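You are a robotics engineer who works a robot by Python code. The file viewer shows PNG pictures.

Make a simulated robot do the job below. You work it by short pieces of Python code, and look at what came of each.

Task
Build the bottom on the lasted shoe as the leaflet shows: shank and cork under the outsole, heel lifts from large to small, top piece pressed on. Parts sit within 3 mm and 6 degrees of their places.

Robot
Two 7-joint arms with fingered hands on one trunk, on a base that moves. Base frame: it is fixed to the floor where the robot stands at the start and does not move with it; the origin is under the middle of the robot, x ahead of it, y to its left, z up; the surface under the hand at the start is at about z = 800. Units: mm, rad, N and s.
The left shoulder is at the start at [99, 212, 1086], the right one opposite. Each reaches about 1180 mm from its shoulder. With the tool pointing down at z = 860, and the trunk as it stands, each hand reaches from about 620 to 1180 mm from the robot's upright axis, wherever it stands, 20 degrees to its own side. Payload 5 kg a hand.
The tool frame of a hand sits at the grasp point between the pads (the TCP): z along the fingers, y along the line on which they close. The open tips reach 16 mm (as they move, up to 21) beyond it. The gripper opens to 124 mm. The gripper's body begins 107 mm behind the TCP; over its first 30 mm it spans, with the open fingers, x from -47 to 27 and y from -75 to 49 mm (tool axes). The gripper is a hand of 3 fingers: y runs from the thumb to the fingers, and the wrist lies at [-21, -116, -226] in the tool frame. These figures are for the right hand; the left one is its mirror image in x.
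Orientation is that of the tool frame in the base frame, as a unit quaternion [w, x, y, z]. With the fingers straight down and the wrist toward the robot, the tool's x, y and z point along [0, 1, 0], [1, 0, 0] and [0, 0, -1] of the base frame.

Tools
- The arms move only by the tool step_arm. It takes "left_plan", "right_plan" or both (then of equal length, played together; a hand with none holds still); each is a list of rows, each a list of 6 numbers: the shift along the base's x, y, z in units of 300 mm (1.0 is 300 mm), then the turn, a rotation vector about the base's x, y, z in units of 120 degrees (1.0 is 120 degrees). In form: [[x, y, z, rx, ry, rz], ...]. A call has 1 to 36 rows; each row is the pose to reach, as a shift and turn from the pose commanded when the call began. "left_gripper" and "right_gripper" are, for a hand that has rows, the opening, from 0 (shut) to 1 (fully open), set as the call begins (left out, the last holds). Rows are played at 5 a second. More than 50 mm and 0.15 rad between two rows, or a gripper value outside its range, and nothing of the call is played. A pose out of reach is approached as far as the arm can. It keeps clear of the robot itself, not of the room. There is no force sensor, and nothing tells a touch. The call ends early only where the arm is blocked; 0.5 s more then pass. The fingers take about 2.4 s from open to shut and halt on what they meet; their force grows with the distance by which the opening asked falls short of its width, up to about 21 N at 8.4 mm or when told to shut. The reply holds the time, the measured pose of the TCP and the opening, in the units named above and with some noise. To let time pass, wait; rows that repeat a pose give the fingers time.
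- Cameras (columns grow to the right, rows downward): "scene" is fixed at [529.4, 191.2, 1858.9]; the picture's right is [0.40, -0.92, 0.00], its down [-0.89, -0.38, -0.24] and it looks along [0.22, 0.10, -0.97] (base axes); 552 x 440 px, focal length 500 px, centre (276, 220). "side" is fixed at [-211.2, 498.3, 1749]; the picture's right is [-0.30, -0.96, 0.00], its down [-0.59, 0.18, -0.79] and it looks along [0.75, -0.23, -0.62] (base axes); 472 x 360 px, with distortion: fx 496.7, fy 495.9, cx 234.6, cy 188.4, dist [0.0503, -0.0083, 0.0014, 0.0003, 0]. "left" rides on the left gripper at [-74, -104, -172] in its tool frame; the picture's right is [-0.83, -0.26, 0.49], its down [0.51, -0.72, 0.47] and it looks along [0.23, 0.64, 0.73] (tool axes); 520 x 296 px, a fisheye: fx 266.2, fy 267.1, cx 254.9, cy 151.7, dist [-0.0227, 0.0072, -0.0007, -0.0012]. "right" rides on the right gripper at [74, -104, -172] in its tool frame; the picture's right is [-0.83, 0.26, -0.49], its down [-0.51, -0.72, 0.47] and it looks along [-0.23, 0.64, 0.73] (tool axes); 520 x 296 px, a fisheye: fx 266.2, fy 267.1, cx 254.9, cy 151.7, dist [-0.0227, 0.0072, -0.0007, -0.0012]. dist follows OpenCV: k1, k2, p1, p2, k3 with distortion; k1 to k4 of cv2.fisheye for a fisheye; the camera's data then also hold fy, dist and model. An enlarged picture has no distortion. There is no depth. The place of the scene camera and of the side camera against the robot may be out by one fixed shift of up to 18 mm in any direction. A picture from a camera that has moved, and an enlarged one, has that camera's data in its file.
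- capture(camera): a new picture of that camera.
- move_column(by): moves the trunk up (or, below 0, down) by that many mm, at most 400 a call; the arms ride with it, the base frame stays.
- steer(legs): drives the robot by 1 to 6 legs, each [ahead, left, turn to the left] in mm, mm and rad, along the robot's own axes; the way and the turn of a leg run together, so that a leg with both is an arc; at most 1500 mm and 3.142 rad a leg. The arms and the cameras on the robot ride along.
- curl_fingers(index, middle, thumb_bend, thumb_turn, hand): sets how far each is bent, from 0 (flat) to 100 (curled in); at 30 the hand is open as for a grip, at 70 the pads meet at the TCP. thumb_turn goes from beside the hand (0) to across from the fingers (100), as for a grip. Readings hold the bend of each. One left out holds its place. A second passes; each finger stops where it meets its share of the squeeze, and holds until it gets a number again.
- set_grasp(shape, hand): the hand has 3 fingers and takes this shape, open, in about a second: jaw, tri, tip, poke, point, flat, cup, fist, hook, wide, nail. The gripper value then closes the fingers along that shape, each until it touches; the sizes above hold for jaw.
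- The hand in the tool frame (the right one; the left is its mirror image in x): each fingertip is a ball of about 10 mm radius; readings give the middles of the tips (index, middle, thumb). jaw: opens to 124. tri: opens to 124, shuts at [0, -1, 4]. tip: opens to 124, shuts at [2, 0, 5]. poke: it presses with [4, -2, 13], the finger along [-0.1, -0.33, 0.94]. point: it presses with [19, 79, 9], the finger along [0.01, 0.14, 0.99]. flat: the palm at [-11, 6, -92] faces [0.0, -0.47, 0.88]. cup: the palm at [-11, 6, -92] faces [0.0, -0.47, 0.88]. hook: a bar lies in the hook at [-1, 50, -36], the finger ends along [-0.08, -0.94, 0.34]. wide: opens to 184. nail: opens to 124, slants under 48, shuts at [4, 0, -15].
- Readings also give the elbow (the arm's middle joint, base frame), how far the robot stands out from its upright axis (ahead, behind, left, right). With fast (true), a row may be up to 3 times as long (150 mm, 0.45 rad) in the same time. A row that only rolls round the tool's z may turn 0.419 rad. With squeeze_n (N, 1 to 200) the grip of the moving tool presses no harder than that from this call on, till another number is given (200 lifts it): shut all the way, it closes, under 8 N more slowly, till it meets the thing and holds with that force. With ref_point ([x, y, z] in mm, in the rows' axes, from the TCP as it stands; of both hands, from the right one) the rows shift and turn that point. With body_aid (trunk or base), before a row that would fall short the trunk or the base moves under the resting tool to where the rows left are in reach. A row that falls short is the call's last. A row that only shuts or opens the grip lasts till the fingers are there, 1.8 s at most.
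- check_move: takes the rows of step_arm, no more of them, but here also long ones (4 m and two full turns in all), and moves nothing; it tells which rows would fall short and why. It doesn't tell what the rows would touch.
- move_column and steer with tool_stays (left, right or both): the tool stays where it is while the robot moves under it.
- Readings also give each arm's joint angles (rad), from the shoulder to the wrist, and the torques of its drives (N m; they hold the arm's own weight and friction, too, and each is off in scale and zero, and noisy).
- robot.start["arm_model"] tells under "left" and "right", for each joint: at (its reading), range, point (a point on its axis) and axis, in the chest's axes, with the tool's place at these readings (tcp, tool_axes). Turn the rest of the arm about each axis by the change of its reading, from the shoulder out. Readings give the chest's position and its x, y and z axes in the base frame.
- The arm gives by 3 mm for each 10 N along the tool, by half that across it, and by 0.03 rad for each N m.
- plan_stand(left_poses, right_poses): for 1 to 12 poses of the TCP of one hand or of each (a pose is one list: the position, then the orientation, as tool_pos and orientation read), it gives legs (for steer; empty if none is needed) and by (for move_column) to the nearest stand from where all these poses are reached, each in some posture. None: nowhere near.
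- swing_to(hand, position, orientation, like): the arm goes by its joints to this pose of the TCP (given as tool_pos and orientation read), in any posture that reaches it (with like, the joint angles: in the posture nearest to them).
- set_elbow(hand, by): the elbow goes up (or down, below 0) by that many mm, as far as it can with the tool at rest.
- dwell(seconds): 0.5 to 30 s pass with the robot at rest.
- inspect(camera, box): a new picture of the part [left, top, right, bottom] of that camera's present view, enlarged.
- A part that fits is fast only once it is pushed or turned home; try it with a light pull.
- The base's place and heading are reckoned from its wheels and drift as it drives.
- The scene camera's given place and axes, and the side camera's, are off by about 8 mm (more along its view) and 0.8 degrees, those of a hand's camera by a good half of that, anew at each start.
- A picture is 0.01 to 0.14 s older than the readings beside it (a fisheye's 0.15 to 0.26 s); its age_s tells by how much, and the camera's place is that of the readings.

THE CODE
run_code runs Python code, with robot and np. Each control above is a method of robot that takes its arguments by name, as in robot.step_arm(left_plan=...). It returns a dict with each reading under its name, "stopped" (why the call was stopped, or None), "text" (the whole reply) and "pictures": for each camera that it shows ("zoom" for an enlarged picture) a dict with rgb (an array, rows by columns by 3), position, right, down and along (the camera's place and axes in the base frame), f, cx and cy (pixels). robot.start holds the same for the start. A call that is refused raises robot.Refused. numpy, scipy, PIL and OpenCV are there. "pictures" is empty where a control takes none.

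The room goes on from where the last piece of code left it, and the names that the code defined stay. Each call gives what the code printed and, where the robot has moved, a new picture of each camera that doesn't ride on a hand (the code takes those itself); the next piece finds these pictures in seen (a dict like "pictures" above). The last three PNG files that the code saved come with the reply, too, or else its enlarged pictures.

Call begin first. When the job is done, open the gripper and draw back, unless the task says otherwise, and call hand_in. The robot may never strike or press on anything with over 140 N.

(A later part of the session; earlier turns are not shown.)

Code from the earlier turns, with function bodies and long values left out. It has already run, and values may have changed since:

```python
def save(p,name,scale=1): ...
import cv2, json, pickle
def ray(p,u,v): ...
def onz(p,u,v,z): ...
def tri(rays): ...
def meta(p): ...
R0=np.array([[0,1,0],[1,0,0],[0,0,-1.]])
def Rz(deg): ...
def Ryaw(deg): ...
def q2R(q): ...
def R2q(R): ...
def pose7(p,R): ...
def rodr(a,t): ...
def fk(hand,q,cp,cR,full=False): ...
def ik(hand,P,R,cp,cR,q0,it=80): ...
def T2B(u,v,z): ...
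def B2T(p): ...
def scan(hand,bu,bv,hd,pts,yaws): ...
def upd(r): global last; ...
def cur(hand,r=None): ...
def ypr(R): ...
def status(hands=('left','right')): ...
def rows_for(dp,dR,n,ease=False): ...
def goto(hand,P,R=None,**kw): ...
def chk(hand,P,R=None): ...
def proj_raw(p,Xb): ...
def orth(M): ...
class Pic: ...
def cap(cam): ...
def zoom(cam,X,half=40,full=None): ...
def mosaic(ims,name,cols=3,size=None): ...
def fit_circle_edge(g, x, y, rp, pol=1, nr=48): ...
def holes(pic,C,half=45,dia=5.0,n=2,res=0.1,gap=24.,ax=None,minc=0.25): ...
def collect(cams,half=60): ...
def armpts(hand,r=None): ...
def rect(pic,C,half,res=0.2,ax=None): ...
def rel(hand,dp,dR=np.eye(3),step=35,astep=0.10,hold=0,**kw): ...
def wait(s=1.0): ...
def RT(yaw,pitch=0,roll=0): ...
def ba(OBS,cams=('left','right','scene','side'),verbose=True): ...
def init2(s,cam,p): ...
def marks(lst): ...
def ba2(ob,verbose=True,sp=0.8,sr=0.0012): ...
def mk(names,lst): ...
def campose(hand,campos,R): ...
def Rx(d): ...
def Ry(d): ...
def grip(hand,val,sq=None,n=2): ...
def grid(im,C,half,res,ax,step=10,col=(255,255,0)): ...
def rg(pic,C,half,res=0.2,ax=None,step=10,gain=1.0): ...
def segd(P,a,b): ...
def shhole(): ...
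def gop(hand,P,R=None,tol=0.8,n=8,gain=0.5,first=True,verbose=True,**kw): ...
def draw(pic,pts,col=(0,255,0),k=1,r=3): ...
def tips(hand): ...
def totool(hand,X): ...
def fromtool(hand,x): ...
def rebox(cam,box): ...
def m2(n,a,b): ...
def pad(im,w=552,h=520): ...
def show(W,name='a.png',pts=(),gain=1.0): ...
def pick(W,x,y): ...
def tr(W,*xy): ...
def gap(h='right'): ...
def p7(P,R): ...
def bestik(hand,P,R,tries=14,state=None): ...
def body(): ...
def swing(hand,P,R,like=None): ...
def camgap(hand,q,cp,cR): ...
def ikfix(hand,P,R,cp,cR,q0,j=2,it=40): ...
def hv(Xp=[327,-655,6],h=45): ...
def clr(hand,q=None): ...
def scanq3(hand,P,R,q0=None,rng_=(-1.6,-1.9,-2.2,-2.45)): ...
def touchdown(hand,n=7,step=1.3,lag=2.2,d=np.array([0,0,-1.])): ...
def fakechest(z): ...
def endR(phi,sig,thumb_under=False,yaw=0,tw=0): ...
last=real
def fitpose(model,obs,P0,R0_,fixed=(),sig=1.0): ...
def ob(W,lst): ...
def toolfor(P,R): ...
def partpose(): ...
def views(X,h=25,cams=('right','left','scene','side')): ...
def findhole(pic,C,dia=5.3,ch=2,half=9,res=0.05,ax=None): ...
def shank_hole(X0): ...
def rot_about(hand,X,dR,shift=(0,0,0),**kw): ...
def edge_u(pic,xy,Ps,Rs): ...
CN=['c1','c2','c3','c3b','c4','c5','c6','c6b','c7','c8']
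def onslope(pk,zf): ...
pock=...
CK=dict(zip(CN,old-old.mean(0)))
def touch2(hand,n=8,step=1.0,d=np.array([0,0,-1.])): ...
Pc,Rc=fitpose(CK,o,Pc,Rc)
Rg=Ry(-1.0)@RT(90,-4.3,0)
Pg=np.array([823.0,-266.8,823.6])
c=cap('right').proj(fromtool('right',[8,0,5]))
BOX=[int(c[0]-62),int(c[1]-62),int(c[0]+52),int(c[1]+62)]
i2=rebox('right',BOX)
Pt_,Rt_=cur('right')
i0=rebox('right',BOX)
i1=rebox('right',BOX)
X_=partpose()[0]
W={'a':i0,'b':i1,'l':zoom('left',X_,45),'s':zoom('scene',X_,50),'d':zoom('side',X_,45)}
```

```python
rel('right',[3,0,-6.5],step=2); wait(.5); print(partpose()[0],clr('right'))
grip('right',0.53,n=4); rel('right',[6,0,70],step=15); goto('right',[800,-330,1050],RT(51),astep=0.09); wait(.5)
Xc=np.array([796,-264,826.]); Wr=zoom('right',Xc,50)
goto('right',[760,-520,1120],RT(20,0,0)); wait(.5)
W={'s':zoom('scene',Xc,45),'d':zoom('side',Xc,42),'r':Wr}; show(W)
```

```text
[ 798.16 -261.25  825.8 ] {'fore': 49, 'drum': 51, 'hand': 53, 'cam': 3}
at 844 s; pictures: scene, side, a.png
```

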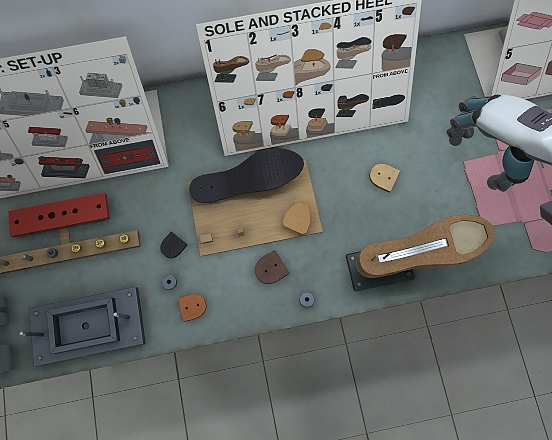

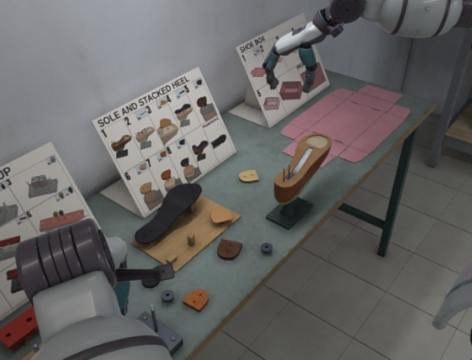

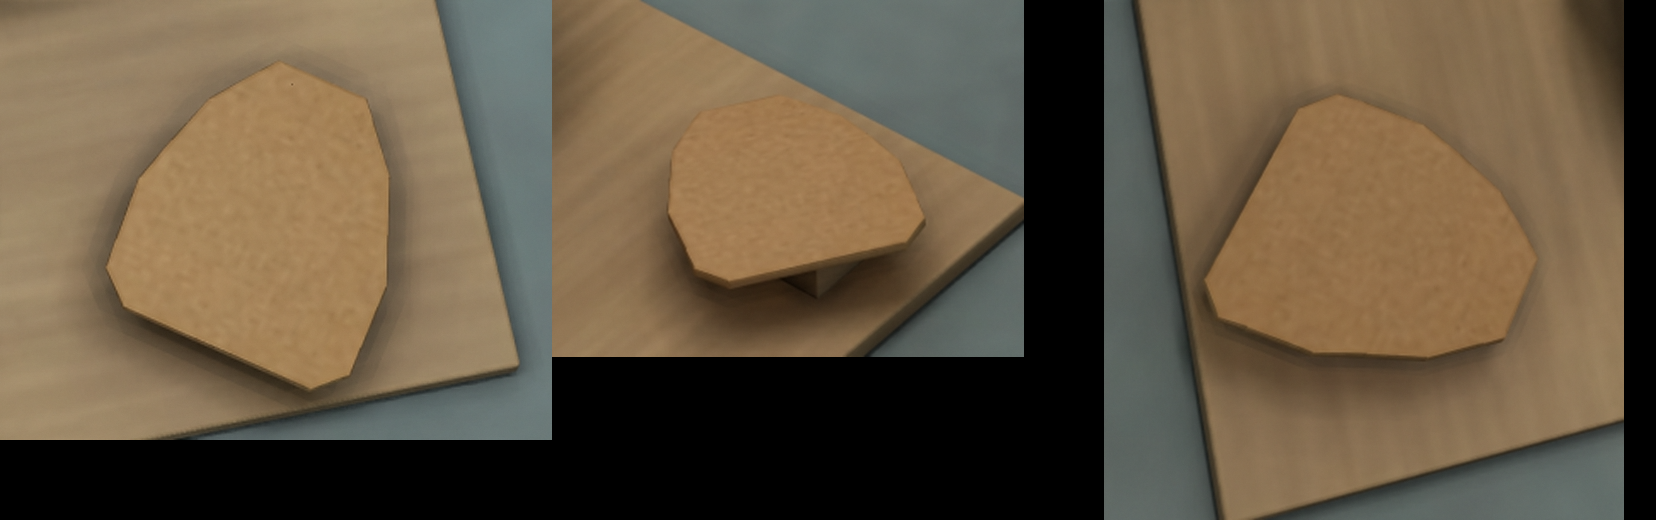

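```python
cs=[(124,305),(106,267),(138,180),(210,99),(279,61),(366,98),(389,175),(387,284),(350,374),(311,388)]
cr=[(1298,108),(1338,95),(1423,124),(1500,190),(1537,259),(1503,338),(1426,356),(1312,351),(1219,316),(1205,280)]
o=ob(W,[(n,*p) for n,p in zip(CN,cs)]+[(n,*p) for n,p in zip(CN,cr)]+[('c1',729,281),('c2',694,267),('c8',906,242),('c7',925,220),('c3',668,212)])
Pc,Rc=fitpose(CK,o,[797,-262,824],Rz(51)); pts=np.array([Pc+Rc@CK[n] for n in CN]); print(pts[[1,2,7,8]])
Rg=Rc@Rx(2)@Ry(-1.2)@R0; Pg=Pc+Rc@np.array([-0.7,11,0.8-1.4])-Rg@np.array([0,0,4.3]); print(Pg,ypr(Rg)); scanq3('right',Pg,Rg,None,(-1.9,-2.2))
```

```text
fit P [ 795.9  -262.1   823.95] yaw,pitch,roll [53.3   1.47 -1.44] maxres 0.55 {'right': array([-0.2,  0.5,  0.1])}
[[ 793.7  -228.08  824.01]
 [ 810.35 -238.33  823.88]
 [ 777.35 -283.13  825.29]
 [ 760.79 -271.46  825.4 ]]
[ 786.71 -256.13  827.39] [53.29  0.27  0.56]
True [ 2.12  0.67 -1.9   1.57  1.64 -0.61 -0.07] elbow [ 445. -666. 1191.] {'fore': 34, 'drum': 34, 'hand': 45, 'cam': 48} 110
True [ 2.31  0.59 -2.2   1.57  1.87 -0.43 -0.14] elbow [ 458. -637. 1260.] {'fore': 44, 'drum': 34, 'hand': 45, 'cam': 48} 110
at 844 s; pictures: none, as the robot has not moved
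```

```python
status()
import inspect as _i
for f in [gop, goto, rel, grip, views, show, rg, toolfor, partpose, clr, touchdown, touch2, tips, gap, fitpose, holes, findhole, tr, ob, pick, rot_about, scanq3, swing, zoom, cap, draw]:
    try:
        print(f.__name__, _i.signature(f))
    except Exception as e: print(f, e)
print(Pg, ypr(Rg)); print(CK, CN); print(pock)
```

```text
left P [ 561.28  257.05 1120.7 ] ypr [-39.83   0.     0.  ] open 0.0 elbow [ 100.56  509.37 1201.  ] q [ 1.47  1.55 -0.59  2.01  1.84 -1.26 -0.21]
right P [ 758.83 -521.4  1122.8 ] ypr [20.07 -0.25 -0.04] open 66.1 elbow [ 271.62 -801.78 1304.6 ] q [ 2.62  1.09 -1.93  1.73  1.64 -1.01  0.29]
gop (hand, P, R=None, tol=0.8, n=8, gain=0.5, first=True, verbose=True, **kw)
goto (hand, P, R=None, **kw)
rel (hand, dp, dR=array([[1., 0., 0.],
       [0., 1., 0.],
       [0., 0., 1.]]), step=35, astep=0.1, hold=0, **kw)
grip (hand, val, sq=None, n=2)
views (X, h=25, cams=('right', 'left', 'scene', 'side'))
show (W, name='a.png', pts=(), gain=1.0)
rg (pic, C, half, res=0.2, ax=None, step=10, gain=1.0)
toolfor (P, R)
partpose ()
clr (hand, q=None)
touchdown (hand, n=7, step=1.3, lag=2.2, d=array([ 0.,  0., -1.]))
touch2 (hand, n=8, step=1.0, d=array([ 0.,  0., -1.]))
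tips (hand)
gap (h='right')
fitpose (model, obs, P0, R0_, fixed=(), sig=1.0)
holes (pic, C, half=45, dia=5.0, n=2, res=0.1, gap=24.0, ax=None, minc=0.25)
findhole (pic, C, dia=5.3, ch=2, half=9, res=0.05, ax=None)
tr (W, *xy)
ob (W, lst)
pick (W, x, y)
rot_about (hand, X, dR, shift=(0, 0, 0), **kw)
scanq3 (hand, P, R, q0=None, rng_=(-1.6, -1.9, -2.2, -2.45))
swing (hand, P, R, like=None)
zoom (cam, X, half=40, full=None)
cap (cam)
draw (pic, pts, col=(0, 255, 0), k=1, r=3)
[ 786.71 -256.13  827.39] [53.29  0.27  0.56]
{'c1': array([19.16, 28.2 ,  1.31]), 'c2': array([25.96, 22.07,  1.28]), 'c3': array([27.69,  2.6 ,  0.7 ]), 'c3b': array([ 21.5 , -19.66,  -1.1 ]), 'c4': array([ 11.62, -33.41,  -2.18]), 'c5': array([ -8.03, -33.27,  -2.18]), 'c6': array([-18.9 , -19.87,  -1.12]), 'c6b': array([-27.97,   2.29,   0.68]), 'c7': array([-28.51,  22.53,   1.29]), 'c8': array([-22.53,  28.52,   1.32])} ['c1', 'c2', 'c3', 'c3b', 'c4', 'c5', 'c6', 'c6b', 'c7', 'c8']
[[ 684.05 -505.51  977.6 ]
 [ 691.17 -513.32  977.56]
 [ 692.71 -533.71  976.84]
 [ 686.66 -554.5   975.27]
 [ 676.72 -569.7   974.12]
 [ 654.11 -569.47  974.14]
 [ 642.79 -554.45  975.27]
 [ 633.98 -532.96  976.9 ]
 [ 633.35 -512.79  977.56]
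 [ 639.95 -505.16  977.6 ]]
at 844 s; pictures: none, as the robot has not moved
```

```python
import dis
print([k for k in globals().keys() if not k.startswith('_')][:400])
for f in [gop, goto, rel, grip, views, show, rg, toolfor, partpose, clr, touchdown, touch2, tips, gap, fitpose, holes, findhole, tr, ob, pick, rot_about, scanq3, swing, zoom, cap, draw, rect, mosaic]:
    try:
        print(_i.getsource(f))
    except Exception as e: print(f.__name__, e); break
W=views(np.array([795.9,-262.1,823.95]),50,cams=('scene','side'))
show(W)
```

```text
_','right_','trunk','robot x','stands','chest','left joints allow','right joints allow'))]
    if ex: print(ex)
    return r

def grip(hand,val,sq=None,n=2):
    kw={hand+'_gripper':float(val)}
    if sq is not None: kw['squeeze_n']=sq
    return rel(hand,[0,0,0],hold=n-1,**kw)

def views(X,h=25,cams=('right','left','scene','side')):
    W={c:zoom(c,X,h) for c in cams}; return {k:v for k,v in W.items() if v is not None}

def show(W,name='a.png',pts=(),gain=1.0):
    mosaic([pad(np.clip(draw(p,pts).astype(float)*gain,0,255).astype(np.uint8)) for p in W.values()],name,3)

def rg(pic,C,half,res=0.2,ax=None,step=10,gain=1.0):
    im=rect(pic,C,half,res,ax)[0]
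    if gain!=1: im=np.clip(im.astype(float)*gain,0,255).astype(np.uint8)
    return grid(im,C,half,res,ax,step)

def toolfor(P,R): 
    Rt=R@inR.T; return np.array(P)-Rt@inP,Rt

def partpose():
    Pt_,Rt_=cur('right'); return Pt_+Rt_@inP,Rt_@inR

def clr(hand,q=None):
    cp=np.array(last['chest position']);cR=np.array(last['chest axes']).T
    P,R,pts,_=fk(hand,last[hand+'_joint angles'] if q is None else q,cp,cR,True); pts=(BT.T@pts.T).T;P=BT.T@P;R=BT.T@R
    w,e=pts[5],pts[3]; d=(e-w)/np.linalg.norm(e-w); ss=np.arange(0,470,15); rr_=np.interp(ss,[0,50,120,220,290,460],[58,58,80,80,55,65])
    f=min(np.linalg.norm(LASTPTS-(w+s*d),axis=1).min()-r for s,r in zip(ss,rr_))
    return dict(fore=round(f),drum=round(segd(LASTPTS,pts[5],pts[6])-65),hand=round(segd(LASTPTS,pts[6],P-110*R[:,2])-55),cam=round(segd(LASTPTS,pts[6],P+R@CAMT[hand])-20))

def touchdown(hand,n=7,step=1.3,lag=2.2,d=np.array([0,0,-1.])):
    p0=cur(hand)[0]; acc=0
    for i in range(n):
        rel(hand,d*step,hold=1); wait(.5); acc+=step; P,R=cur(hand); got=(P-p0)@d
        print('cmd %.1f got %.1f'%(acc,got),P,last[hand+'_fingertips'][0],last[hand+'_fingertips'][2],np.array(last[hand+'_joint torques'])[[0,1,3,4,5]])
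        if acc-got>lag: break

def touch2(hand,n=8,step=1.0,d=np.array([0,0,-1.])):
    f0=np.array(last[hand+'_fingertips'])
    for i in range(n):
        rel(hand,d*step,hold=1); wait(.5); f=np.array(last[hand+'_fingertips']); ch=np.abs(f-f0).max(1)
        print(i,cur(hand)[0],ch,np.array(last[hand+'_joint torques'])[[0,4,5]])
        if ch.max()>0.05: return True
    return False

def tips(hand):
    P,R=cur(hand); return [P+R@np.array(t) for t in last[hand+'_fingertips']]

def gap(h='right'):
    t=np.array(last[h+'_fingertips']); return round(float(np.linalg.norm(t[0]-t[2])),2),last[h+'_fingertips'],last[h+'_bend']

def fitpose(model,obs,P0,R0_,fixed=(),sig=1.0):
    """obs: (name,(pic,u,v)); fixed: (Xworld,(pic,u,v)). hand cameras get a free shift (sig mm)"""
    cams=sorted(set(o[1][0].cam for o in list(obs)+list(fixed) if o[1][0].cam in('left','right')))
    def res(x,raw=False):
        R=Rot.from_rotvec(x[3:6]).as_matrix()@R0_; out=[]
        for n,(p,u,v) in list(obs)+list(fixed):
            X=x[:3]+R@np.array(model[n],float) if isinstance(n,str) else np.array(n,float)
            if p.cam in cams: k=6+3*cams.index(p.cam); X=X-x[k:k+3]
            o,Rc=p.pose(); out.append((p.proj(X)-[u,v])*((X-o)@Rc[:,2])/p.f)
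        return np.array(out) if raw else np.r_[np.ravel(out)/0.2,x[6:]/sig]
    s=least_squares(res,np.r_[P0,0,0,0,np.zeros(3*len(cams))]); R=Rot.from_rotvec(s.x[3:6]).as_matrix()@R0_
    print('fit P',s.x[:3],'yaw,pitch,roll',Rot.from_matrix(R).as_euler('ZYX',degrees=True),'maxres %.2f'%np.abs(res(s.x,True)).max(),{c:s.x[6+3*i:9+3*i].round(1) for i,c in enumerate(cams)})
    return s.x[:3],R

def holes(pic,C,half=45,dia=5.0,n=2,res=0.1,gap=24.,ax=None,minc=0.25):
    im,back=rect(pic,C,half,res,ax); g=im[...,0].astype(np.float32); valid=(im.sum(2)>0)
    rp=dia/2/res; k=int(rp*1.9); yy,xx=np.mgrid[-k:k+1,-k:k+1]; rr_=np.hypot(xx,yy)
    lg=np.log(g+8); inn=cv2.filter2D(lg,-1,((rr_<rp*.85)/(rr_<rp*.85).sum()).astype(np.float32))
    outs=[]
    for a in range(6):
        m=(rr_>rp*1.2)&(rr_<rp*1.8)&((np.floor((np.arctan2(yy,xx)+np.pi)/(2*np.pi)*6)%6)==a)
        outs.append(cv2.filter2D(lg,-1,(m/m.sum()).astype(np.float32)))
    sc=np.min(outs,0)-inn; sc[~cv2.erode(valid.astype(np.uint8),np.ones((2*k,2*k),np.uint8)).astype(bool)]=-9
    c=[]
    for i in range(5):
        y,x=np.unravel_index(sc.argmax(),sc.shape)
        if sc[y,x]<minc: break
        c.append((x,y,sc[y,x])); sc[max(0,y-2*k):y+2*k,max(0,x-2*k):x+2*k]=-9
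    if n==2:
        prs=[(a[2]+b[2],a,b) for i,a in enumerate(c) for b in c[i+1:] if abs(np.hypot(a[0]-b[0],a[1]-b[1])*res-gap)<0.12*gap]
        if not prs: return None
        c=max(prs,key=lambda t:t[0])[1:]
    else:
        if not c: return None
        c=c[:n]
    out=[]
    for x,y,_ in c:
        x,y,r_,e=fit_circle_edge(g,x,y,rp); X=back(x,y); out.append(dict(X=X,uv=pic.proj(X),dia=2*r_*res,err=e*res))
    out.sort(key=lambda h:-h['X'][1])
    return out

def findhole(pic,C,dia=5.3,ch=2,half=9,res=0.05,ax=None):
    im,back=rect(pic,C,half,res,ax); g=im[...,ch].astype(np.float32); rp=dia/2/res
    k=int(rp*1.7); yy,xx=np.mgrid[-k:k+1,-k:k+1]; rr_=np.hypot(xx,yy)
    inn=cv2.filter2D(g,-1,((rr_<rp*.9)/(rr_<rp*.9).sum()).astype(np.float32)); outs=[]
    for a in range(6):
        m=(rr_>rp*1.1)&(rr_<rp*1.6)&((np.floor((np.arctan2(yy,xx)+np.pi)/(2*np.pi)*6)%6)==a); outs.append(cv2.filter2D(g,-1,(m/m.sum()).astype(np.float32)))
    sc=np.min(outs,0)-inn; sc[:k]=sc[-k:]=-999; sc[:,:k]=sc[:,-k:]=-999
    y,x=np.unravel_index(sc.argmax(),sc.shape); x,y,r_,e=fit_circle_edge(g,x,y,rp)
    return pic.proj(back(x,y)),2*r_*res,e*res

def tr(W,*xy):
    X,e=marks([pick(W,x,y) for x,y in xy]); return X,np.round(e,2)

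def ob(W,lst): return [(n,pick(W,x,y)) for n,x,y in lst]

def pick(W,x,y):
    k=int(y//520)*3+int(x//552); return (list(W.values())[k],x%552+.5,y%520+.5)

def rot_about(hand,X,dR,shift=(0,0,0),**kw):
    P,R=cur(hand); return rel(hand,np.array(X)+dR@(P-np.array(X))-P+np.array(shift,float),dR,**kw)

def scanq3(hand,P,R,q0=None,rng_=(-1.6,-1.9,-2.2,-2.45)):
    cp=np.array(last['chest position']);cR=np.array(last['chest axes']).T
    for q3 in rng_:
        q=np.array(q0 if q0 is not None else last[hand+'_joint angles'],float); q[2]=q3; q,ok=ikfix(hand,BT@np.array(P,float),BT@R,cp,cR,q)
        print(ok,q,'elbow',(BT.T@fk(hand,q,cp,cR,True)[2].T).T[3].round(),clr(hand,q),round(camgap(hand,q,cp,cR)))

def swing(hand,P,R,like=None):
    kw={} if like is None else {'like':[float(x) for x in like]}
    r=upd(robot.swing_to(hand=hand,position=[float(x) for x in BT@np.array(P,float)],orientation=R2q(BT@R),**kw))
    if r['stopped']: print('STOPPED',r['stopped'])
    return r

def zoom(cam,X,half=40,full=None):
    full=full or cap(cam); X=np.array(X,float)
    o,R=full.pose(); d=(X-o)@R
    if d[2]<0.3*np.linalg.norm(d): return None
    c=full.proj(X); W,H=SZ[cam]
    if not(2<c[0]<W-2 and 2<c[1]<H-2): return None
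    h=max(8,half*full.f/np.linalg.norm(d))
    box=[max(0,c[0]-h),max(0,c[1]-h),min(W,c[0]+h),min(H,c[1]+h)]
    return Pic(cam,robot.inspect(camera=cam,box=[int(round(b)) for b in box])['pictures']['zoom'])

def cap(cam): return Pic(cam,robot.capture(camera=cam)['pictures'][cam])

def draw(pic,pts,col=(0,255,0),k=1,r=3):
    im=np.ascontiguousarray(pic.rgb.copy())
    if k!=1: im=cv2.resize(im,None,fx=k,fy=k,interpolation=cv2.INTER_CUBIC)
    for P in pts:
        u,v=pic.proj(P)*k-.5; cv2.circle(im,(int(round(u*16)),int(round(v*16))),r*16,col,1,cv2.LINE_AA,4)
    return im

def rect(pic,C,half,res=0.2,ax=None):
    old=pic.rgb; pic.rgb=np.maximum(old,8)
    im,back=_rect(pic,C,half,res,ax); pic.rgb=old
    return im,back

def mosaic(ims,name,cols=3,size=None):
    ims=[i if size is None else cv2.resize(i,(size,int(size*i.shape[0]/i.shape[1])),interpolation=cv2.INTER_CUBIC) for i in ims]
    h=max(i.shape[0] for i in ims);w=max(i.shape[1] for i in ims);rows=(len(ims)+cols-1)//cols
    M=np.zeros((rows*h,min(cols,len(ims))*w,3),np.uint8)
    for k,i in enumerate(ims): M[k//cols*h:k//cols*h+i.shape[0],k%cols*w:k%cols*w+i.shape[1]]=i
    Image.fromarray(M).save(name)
at 844 s; pictures: a.png
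```

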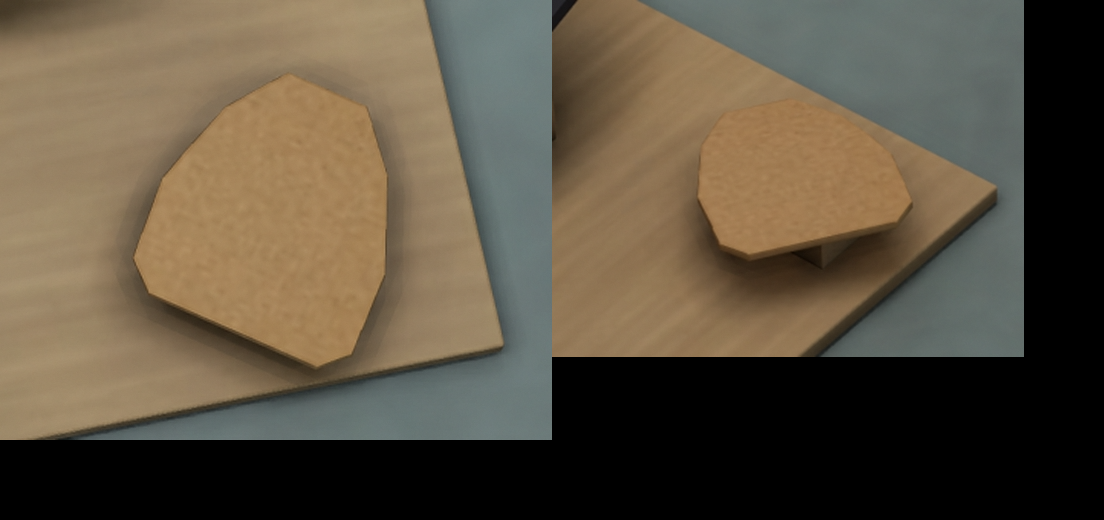

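```python
sc=cap('scene'); sd=cap('side')
mosaic([cv2.resize(sc.rgb,None,fx=2,fy=2,interpolation=cv2.INTER_CUBIC)],'a.png',1)
mosaic([cv2.resize(sd.rgb,None,fx=2,fy=2,interpolation=cv2.INTER_CUBIC)],'b.png',1)
print(Pc,ypr(Rc) , Rc, Rg)
```

```text
[ 795.9  -262.1   823.95] [ 143.34    1.44 -178.53] [[ 0.6  -0.8  -0.  ]
 [ 0.8   0.6   0.04]
 [-0.03 -0.03  1.  ]] [[-0.8   0.6  -0.01]
 [ 0.6   0.8   0.  ]
 [ 0.01 -0.   -1.  ]]
at 844 s; pictures: a.png, b.png
```

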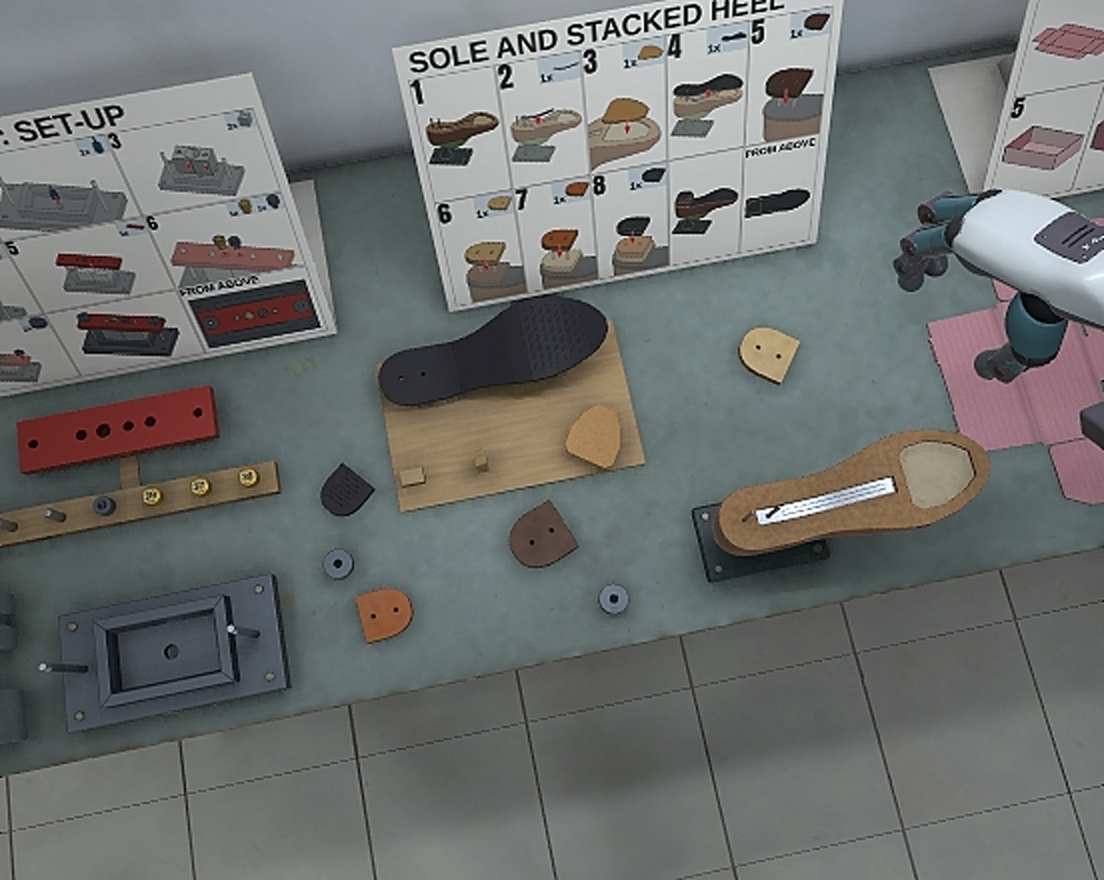

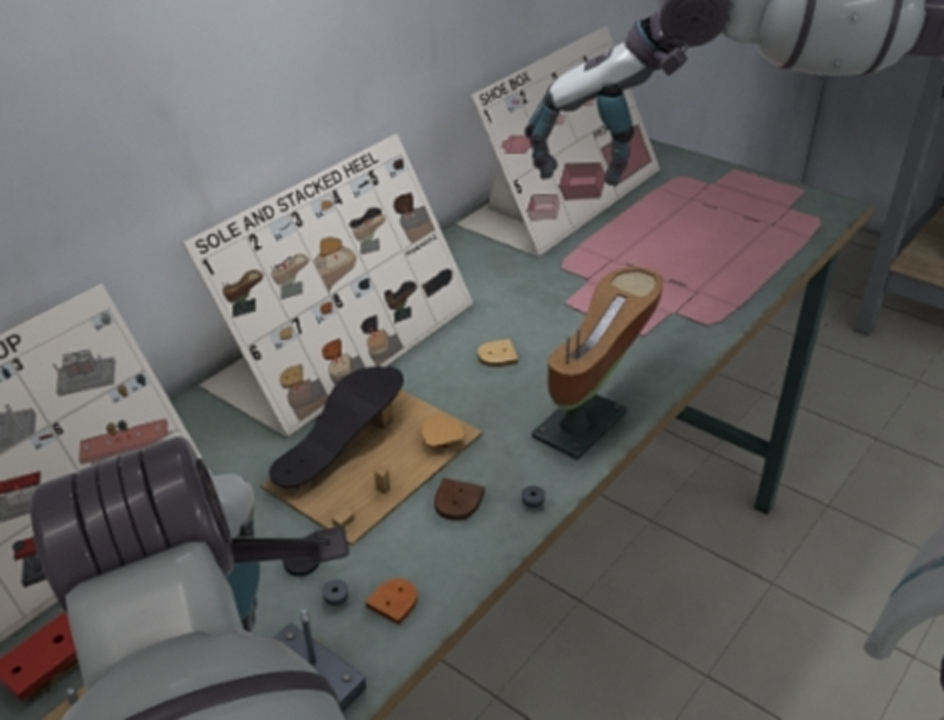

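```python
goto('right',[786.7,-256.1,1100],RT(53.3)); print(clr('right'),last['right_joint angles'])
goto('right',[786.7,-256.1,960],Rg); print(clr('right'),last['right_joint angles'])
goto('right',[786.7,-256.1,900],Rg); print(clr('right'),last['right_joint angles'])
status()
scanq3('right',Pg,Rg,rng_=(last['right_joint angles'][2],))
```

```text
{'fore': 263, 'drum': 249, 'hand': 227, 'cam': 277} [2.417, 0.691, -1.773, 1.581, 1.866, -0.934, -0.087]
{'fore': 148, 'drum': 122, 'hand': 125, 'cam': 146} [2.279, 0.698, -1.85, 1.616, 1.763, -0.763, -0.073]
{'fore': 98, 'drum': 74, 'hand': 83, 'cam': 91} [2.238, 0.693, -1.906, 1.613, 1.721, -0.677, -0.073]
left P [ 560.51  256.97 1121.  ] ypr [-39.83  -0.08   0.08] open 0.0 elbow [ 101.06  509.03 1197.4 ] q [ 1.48  1.54 -0.58  2.    1.84 -1.27 -0.21]
right P [ 786.16 -256.88  899.  ] ypr [53.31  0.12  0.46] open 66.1 elbow [ 437.72 -673.72 1233.1 ] q [ 2.24  0.69 -1.91  1.61  1.72 -0.68 -0.07]
True [ 2.13  0.68 -1.91  1.58  1.65 -0.61 -0.07] elbow [ 445. -666. 1190.] {'fore': 34, 'drum': 34, 'hand': 45, 'cam': 48} 110
at 848 s; pictures: scene, side
```

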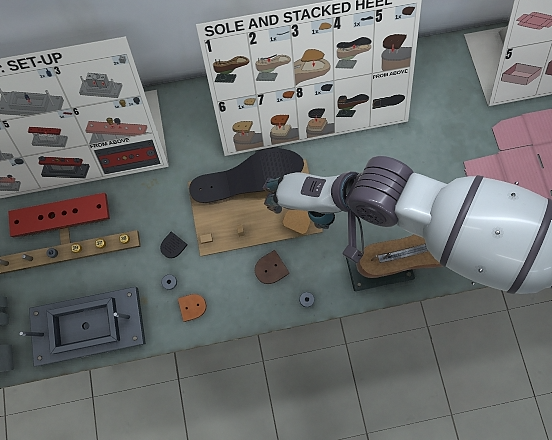

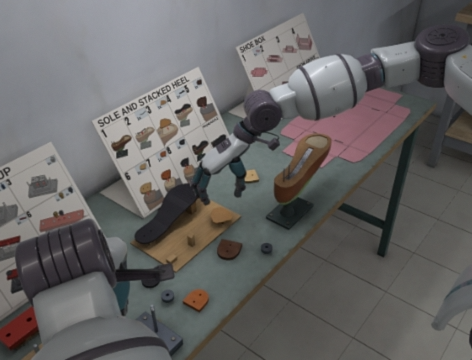

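```python
gop('right',Pg+[0,0,25],Rg,n=4); print(clr('right'))
W=views(Pc+[-5,5,10],60,cams=('right','scene','side'))
show(W,pts=tips('right'))
print(tips('right'))
```

```text
it 3 err [-0.59  0.25 -0.09] [-0.06  0.06  0.14]
{'fore': 56, 'drum': 45, 'hand': 55, 'cam': 58}
[array([ 804.52, -217.4 ,  847.22]), array([ 825.25, -229.92,  847.17]), array([ 760.27, -291.15,  848.37])]
at 854 s; pictures: scene, side, a.png
```

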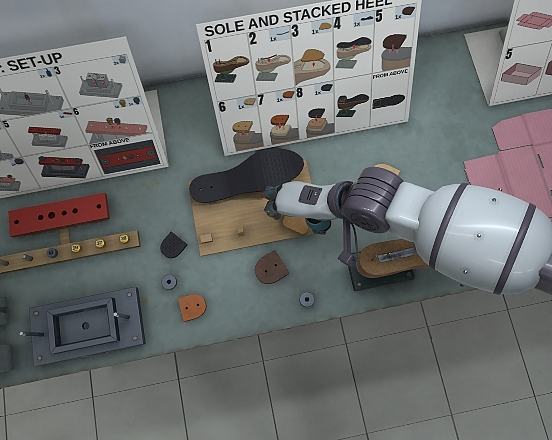

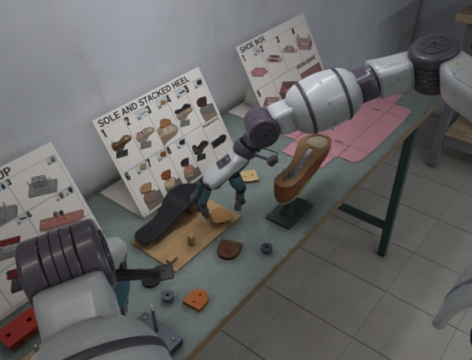

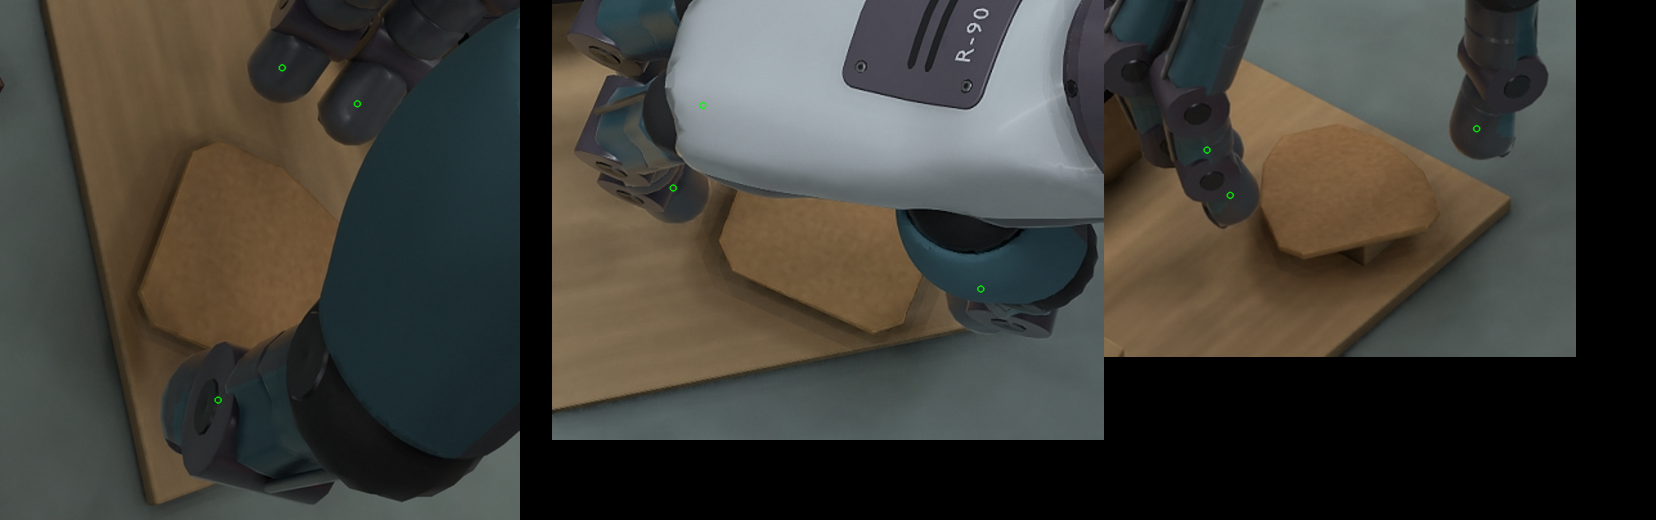

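```python
gop('right',Pg,Rg,n=6,tol=0.5,step=10); print(clr('right'))
W=views(Pc+[-5,5,0],55,cams=('right','scene','side'))
show(W,pts=tips('right'),gain=1.4)
print(tips('right'), [Rc.T@(t-Pc) for t in tips('right')])
```

```text
it 5 err [ 0.57 -0.18 -0.89] [ 0.03 -0.01 -0.21]
{'fore': 34, 'drum': 33, 'hand': 44, 'cam': 48}
[array([ 805.92, -217.93,  821.5 ]), array([ 826.57, -230.57,  821.46]), array([ 761.22, -291.42,  822.48])] [array([41.45, 18.39, -0.92]), array([43.66, -5.71, -1.52]), array([-44.17,  10.34,  -2.34])]
at 862 s; pictures: scene, side, a.png
```

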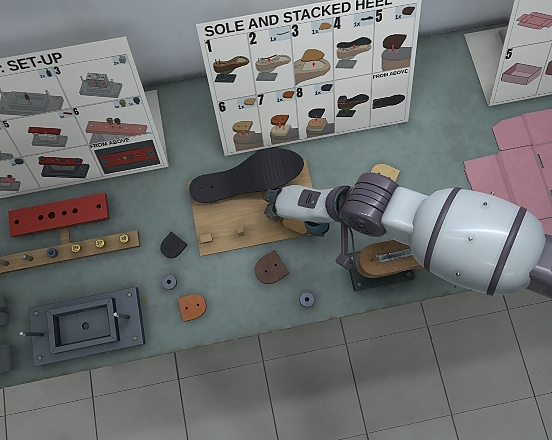

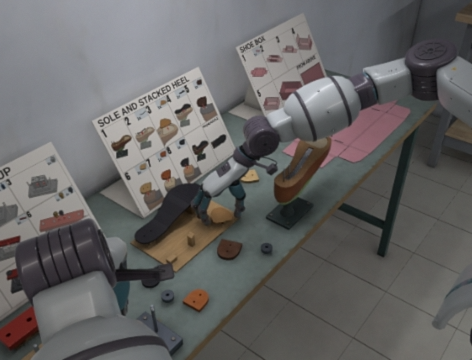

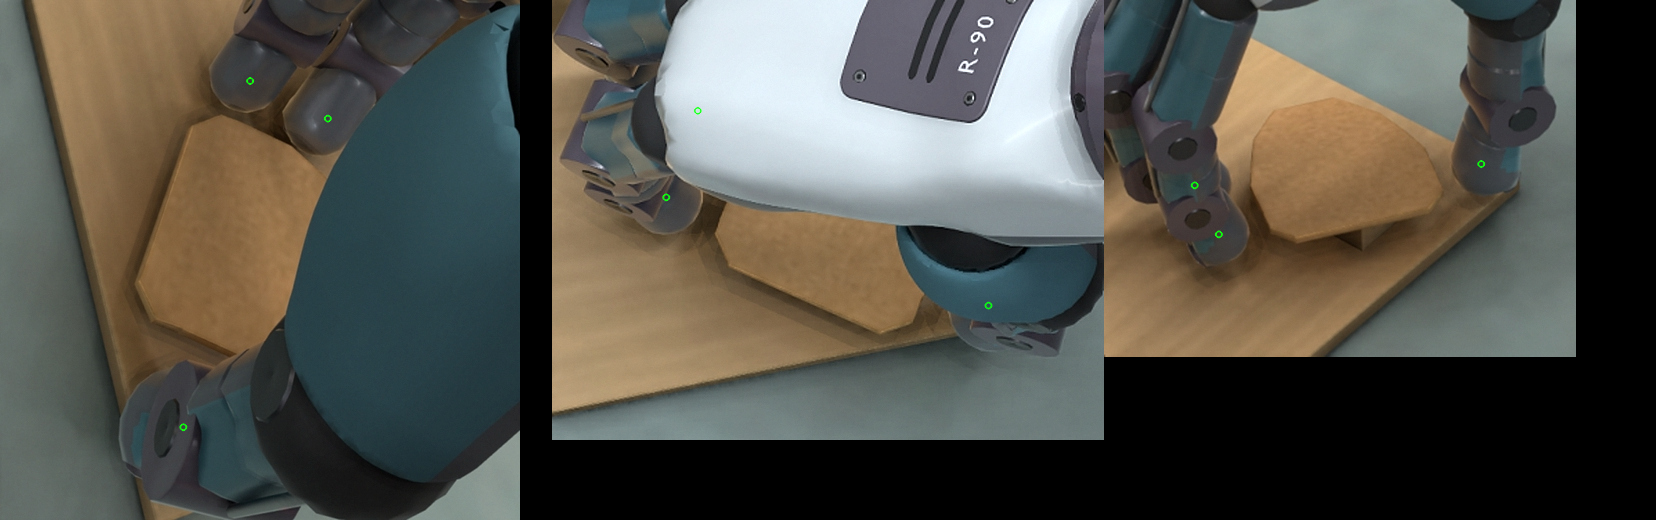

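```python
rel('right',[0,0,1.2],hold=1); wait(.7)
def drawballs(pic,hand='right',extra=(),gain=1.5,rad=(9.3,9.3,10.7)):
    im=np.clip(pic.rgb.astype(float)*gain,0,255).astype(np.uint8).copy()
    o,R=pic.pose()
    for t,r in zip(tips(hand),rad):
        d=(t-o)/np.linalg.norm(t-o); a=np.cross(d,[0,0,1.]); a/=np.linalg.norm(a); b=np.cross(d,a)
        for th in np.arange(0,6.28,.2):
            u,v=pic.proj(t+r*(np.cos(th)*a+np.sin(th)*b))-.5
            cv2.circle(im,(int(round(u*16)),int(round(v*16))),12,(0,255,0),-1,cv2.LINE_AA,4)
    for X in extra:
        u,v=pic.proj(X)-.5; cv2.circle(im,(int(round(u*16)),int(round(v*16))),20,(255,0,0),-1,cv2.LINE_AA,4)
    return im
ck=[Pc+Rc@CK[k] for k in CN]
T_=tips('right'); ims=[]
for c in ('side','right'):
    f=cap(c)
    for X in ((T_[0]+T_[1])/2,T_[2]):
        p=zoom(c,X,28,f); ims.append(pad(drawballs(p,extra=ck)))
p=zoom('scene',T_[0],28); ims.append(pad(drawballs(p,extra=ck)))
mosaic(ims,'a.png',3)
print(cur('right')[0],[Rc.T@(t-Pc) for t in tips('right')])
```

```text
[ 787.5  -255.98  828.7 ] [array([41.79, 18.35,  1.29]), array([44.  , -5.75,  0.69]), array([-43.83,  10.3 ,  -0.13])]
at 863 s; pictures: scene, side, a.png
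```

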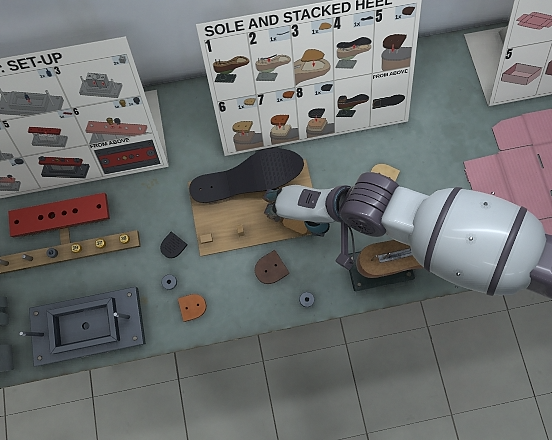

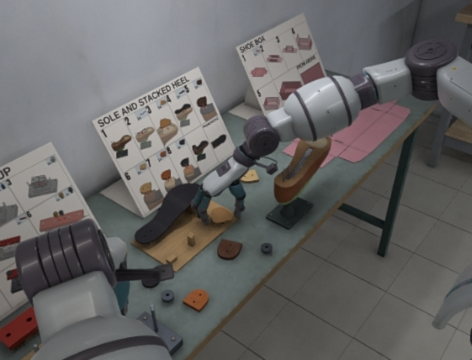

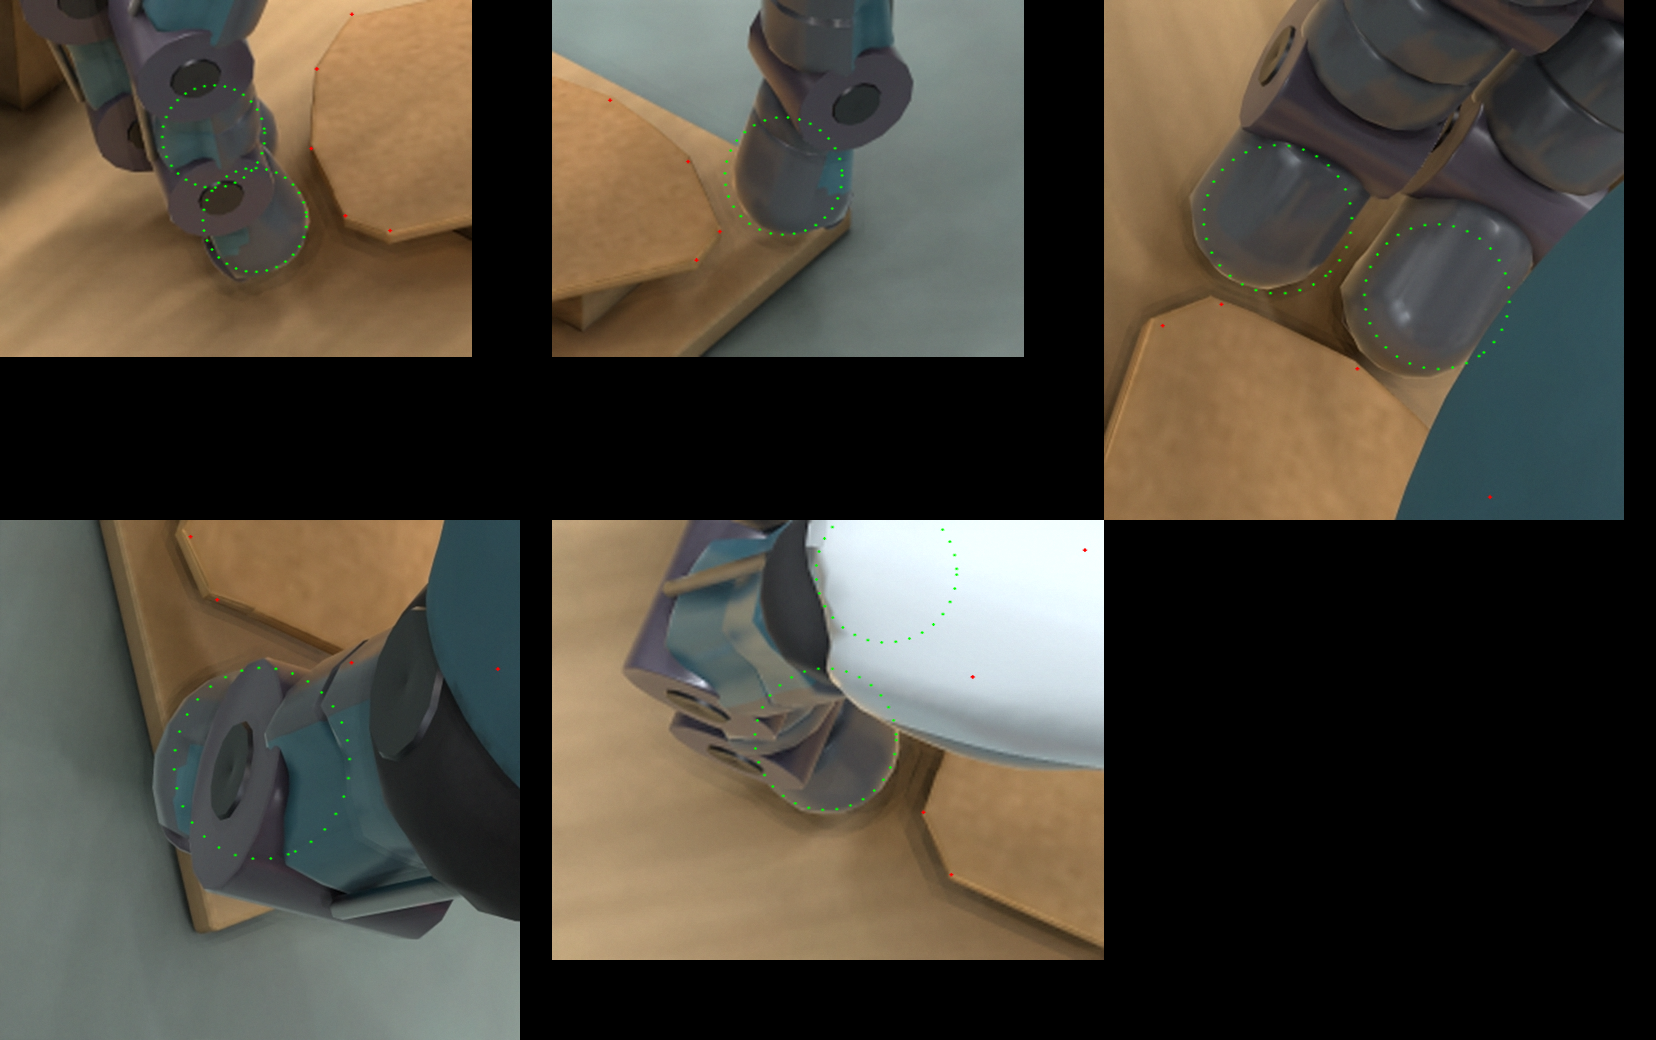

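```python
for i in range(4):
    z=cur('right')[0][2]
    if z<827.75: break
    rel('right',[0,0,-0.6],hold=1); wait(.6); print(cur('right')[0])
print([Rc.T@(t-Pc) for t in tips('right')])
```

```text
[ 788.   -256.32  827.6 ]
[array([41.85, 17.78,  0.18]), array([44.06, -6.32, -0.42]), array([-43.78,   9.73,  -1.25])]
at 864 s; pictures: scene, side
```

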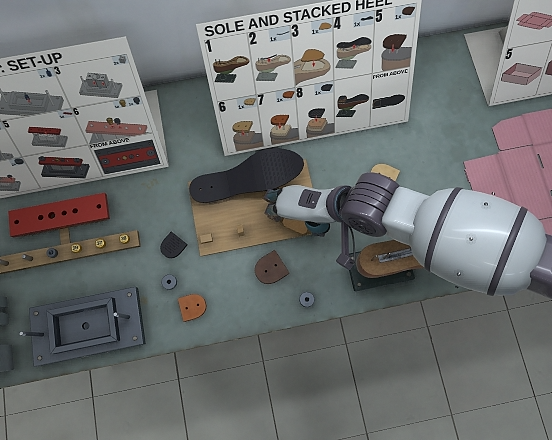

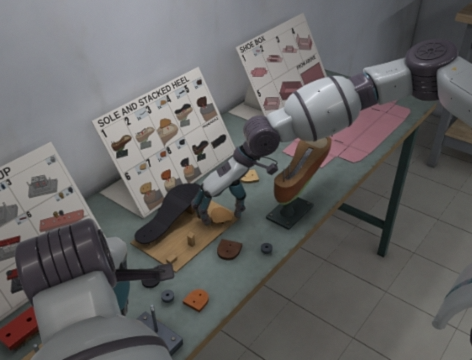

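```python
grip('right',0.0,sq=4,n=8); wait(1.0); print(gap(),last['right_opening'] if 'right_opening' in last else '')
status()
def ckviews(Pc_,Rc_,cams=('side','right','scene'),h=50,name='a.png'):
    W=views(Pc_,h,cams); ck=[Pc_+Rc_@CK[k] for k in CN]
    mosaic([pad(drawballs(p,extra=ck,gain=1.3)) for p in W.values()],name,3); return W
W=ckviews(Pc,Rc)
print([Rc.T@(t-Pc) for t in tips('right')])
```

```text
(71.44, [[7.8, 33.7, 5.3], [-15.8, 31.7, 5.7], [0.3, -37.3, 2.8]], [55.0, 55.0, 53.0, 100.0]) 50.0
left P [ 560.49  257.47 1120.5 ] ypr [-39.83   0.     0.  ] open 0.0 elbow [  97.77  509.71 1199.6 ] q [ 1.47  1.55 -0.59  2.01  1.84 -1.26 -0.21]
right P [ 788.   -256.32  827.6 ] ypr [53.08  0.24  0.57] open 50.0 elbow [ 445.44 -664.22 1195.4 ] q [ 2.14  0.67 -1.93  1.57  1.66 -0.59 -0.07]
[array([33.66, 17.53, -0.41]), array([31.58, -6.04, -1.68]), array([-37.41,  10.25,   0.31])]
at 868 s; pictures: scene, side, a.png
```

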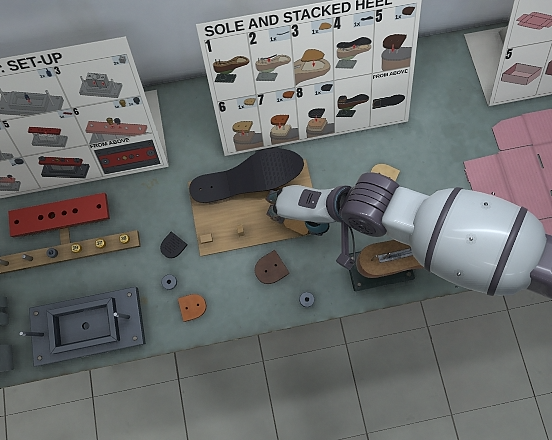

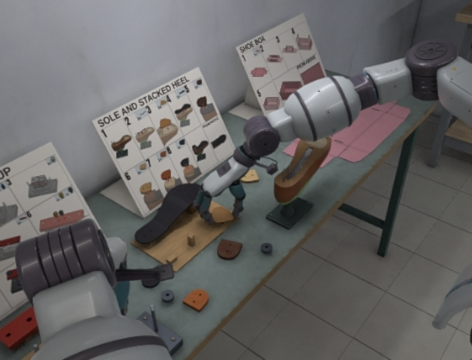

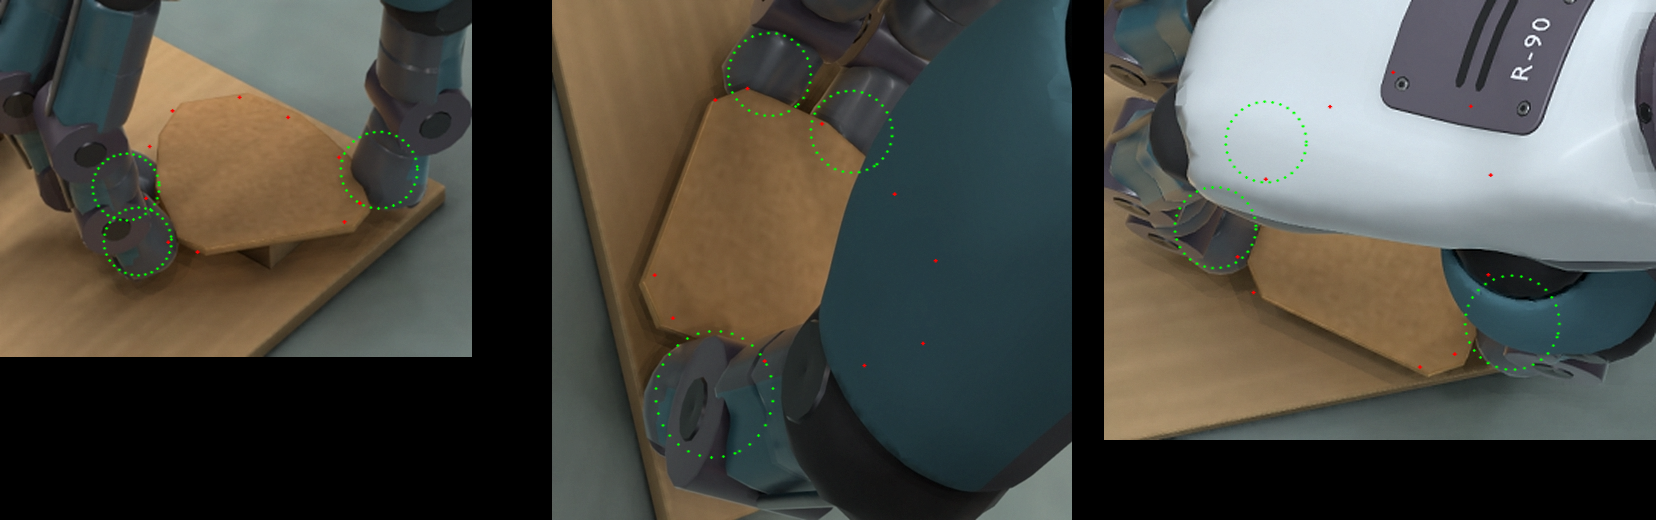

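```python
rel('right',[0,0,6],step=2,hold=1); wait(.5); print(gap())
ims=[]
for i in range(3):
    P,R=cur('right'); Xc=Pc+[0,0,6]
    for c in ('side','right'):
        ims.append(pad(drawballs(zoom(c,Xc,50),gain=1.3)))
    if i<2: wait(4); print(gap())
mosaic([ims[0],ims[2],ims[4],ims[1],ims[3],ims[5]],'a.png',3)
```

```text
(71.44, [[7.8, 33.7, 5.3], [-15.8, 32.8, 4.8], [0.3, -37.3, 2.8]], [54.0, 55.0, 53.0, 100.0])
(71.44, [[7.8, 33.7, 5.3], [-15.8, 32.8, 4.8], [0.3, -37.3, 2.8]], [54.0, 55.0, 53.0, 100.0])
(71.44, [[7.8, 33.7, 5.3], [-15.8, 32.8, 4.8], [0.3, -37.3, 2.8]], [54.0, 55.0, 53.0, 100.0])
at 878 s; pictures: scene, side, a.png
```

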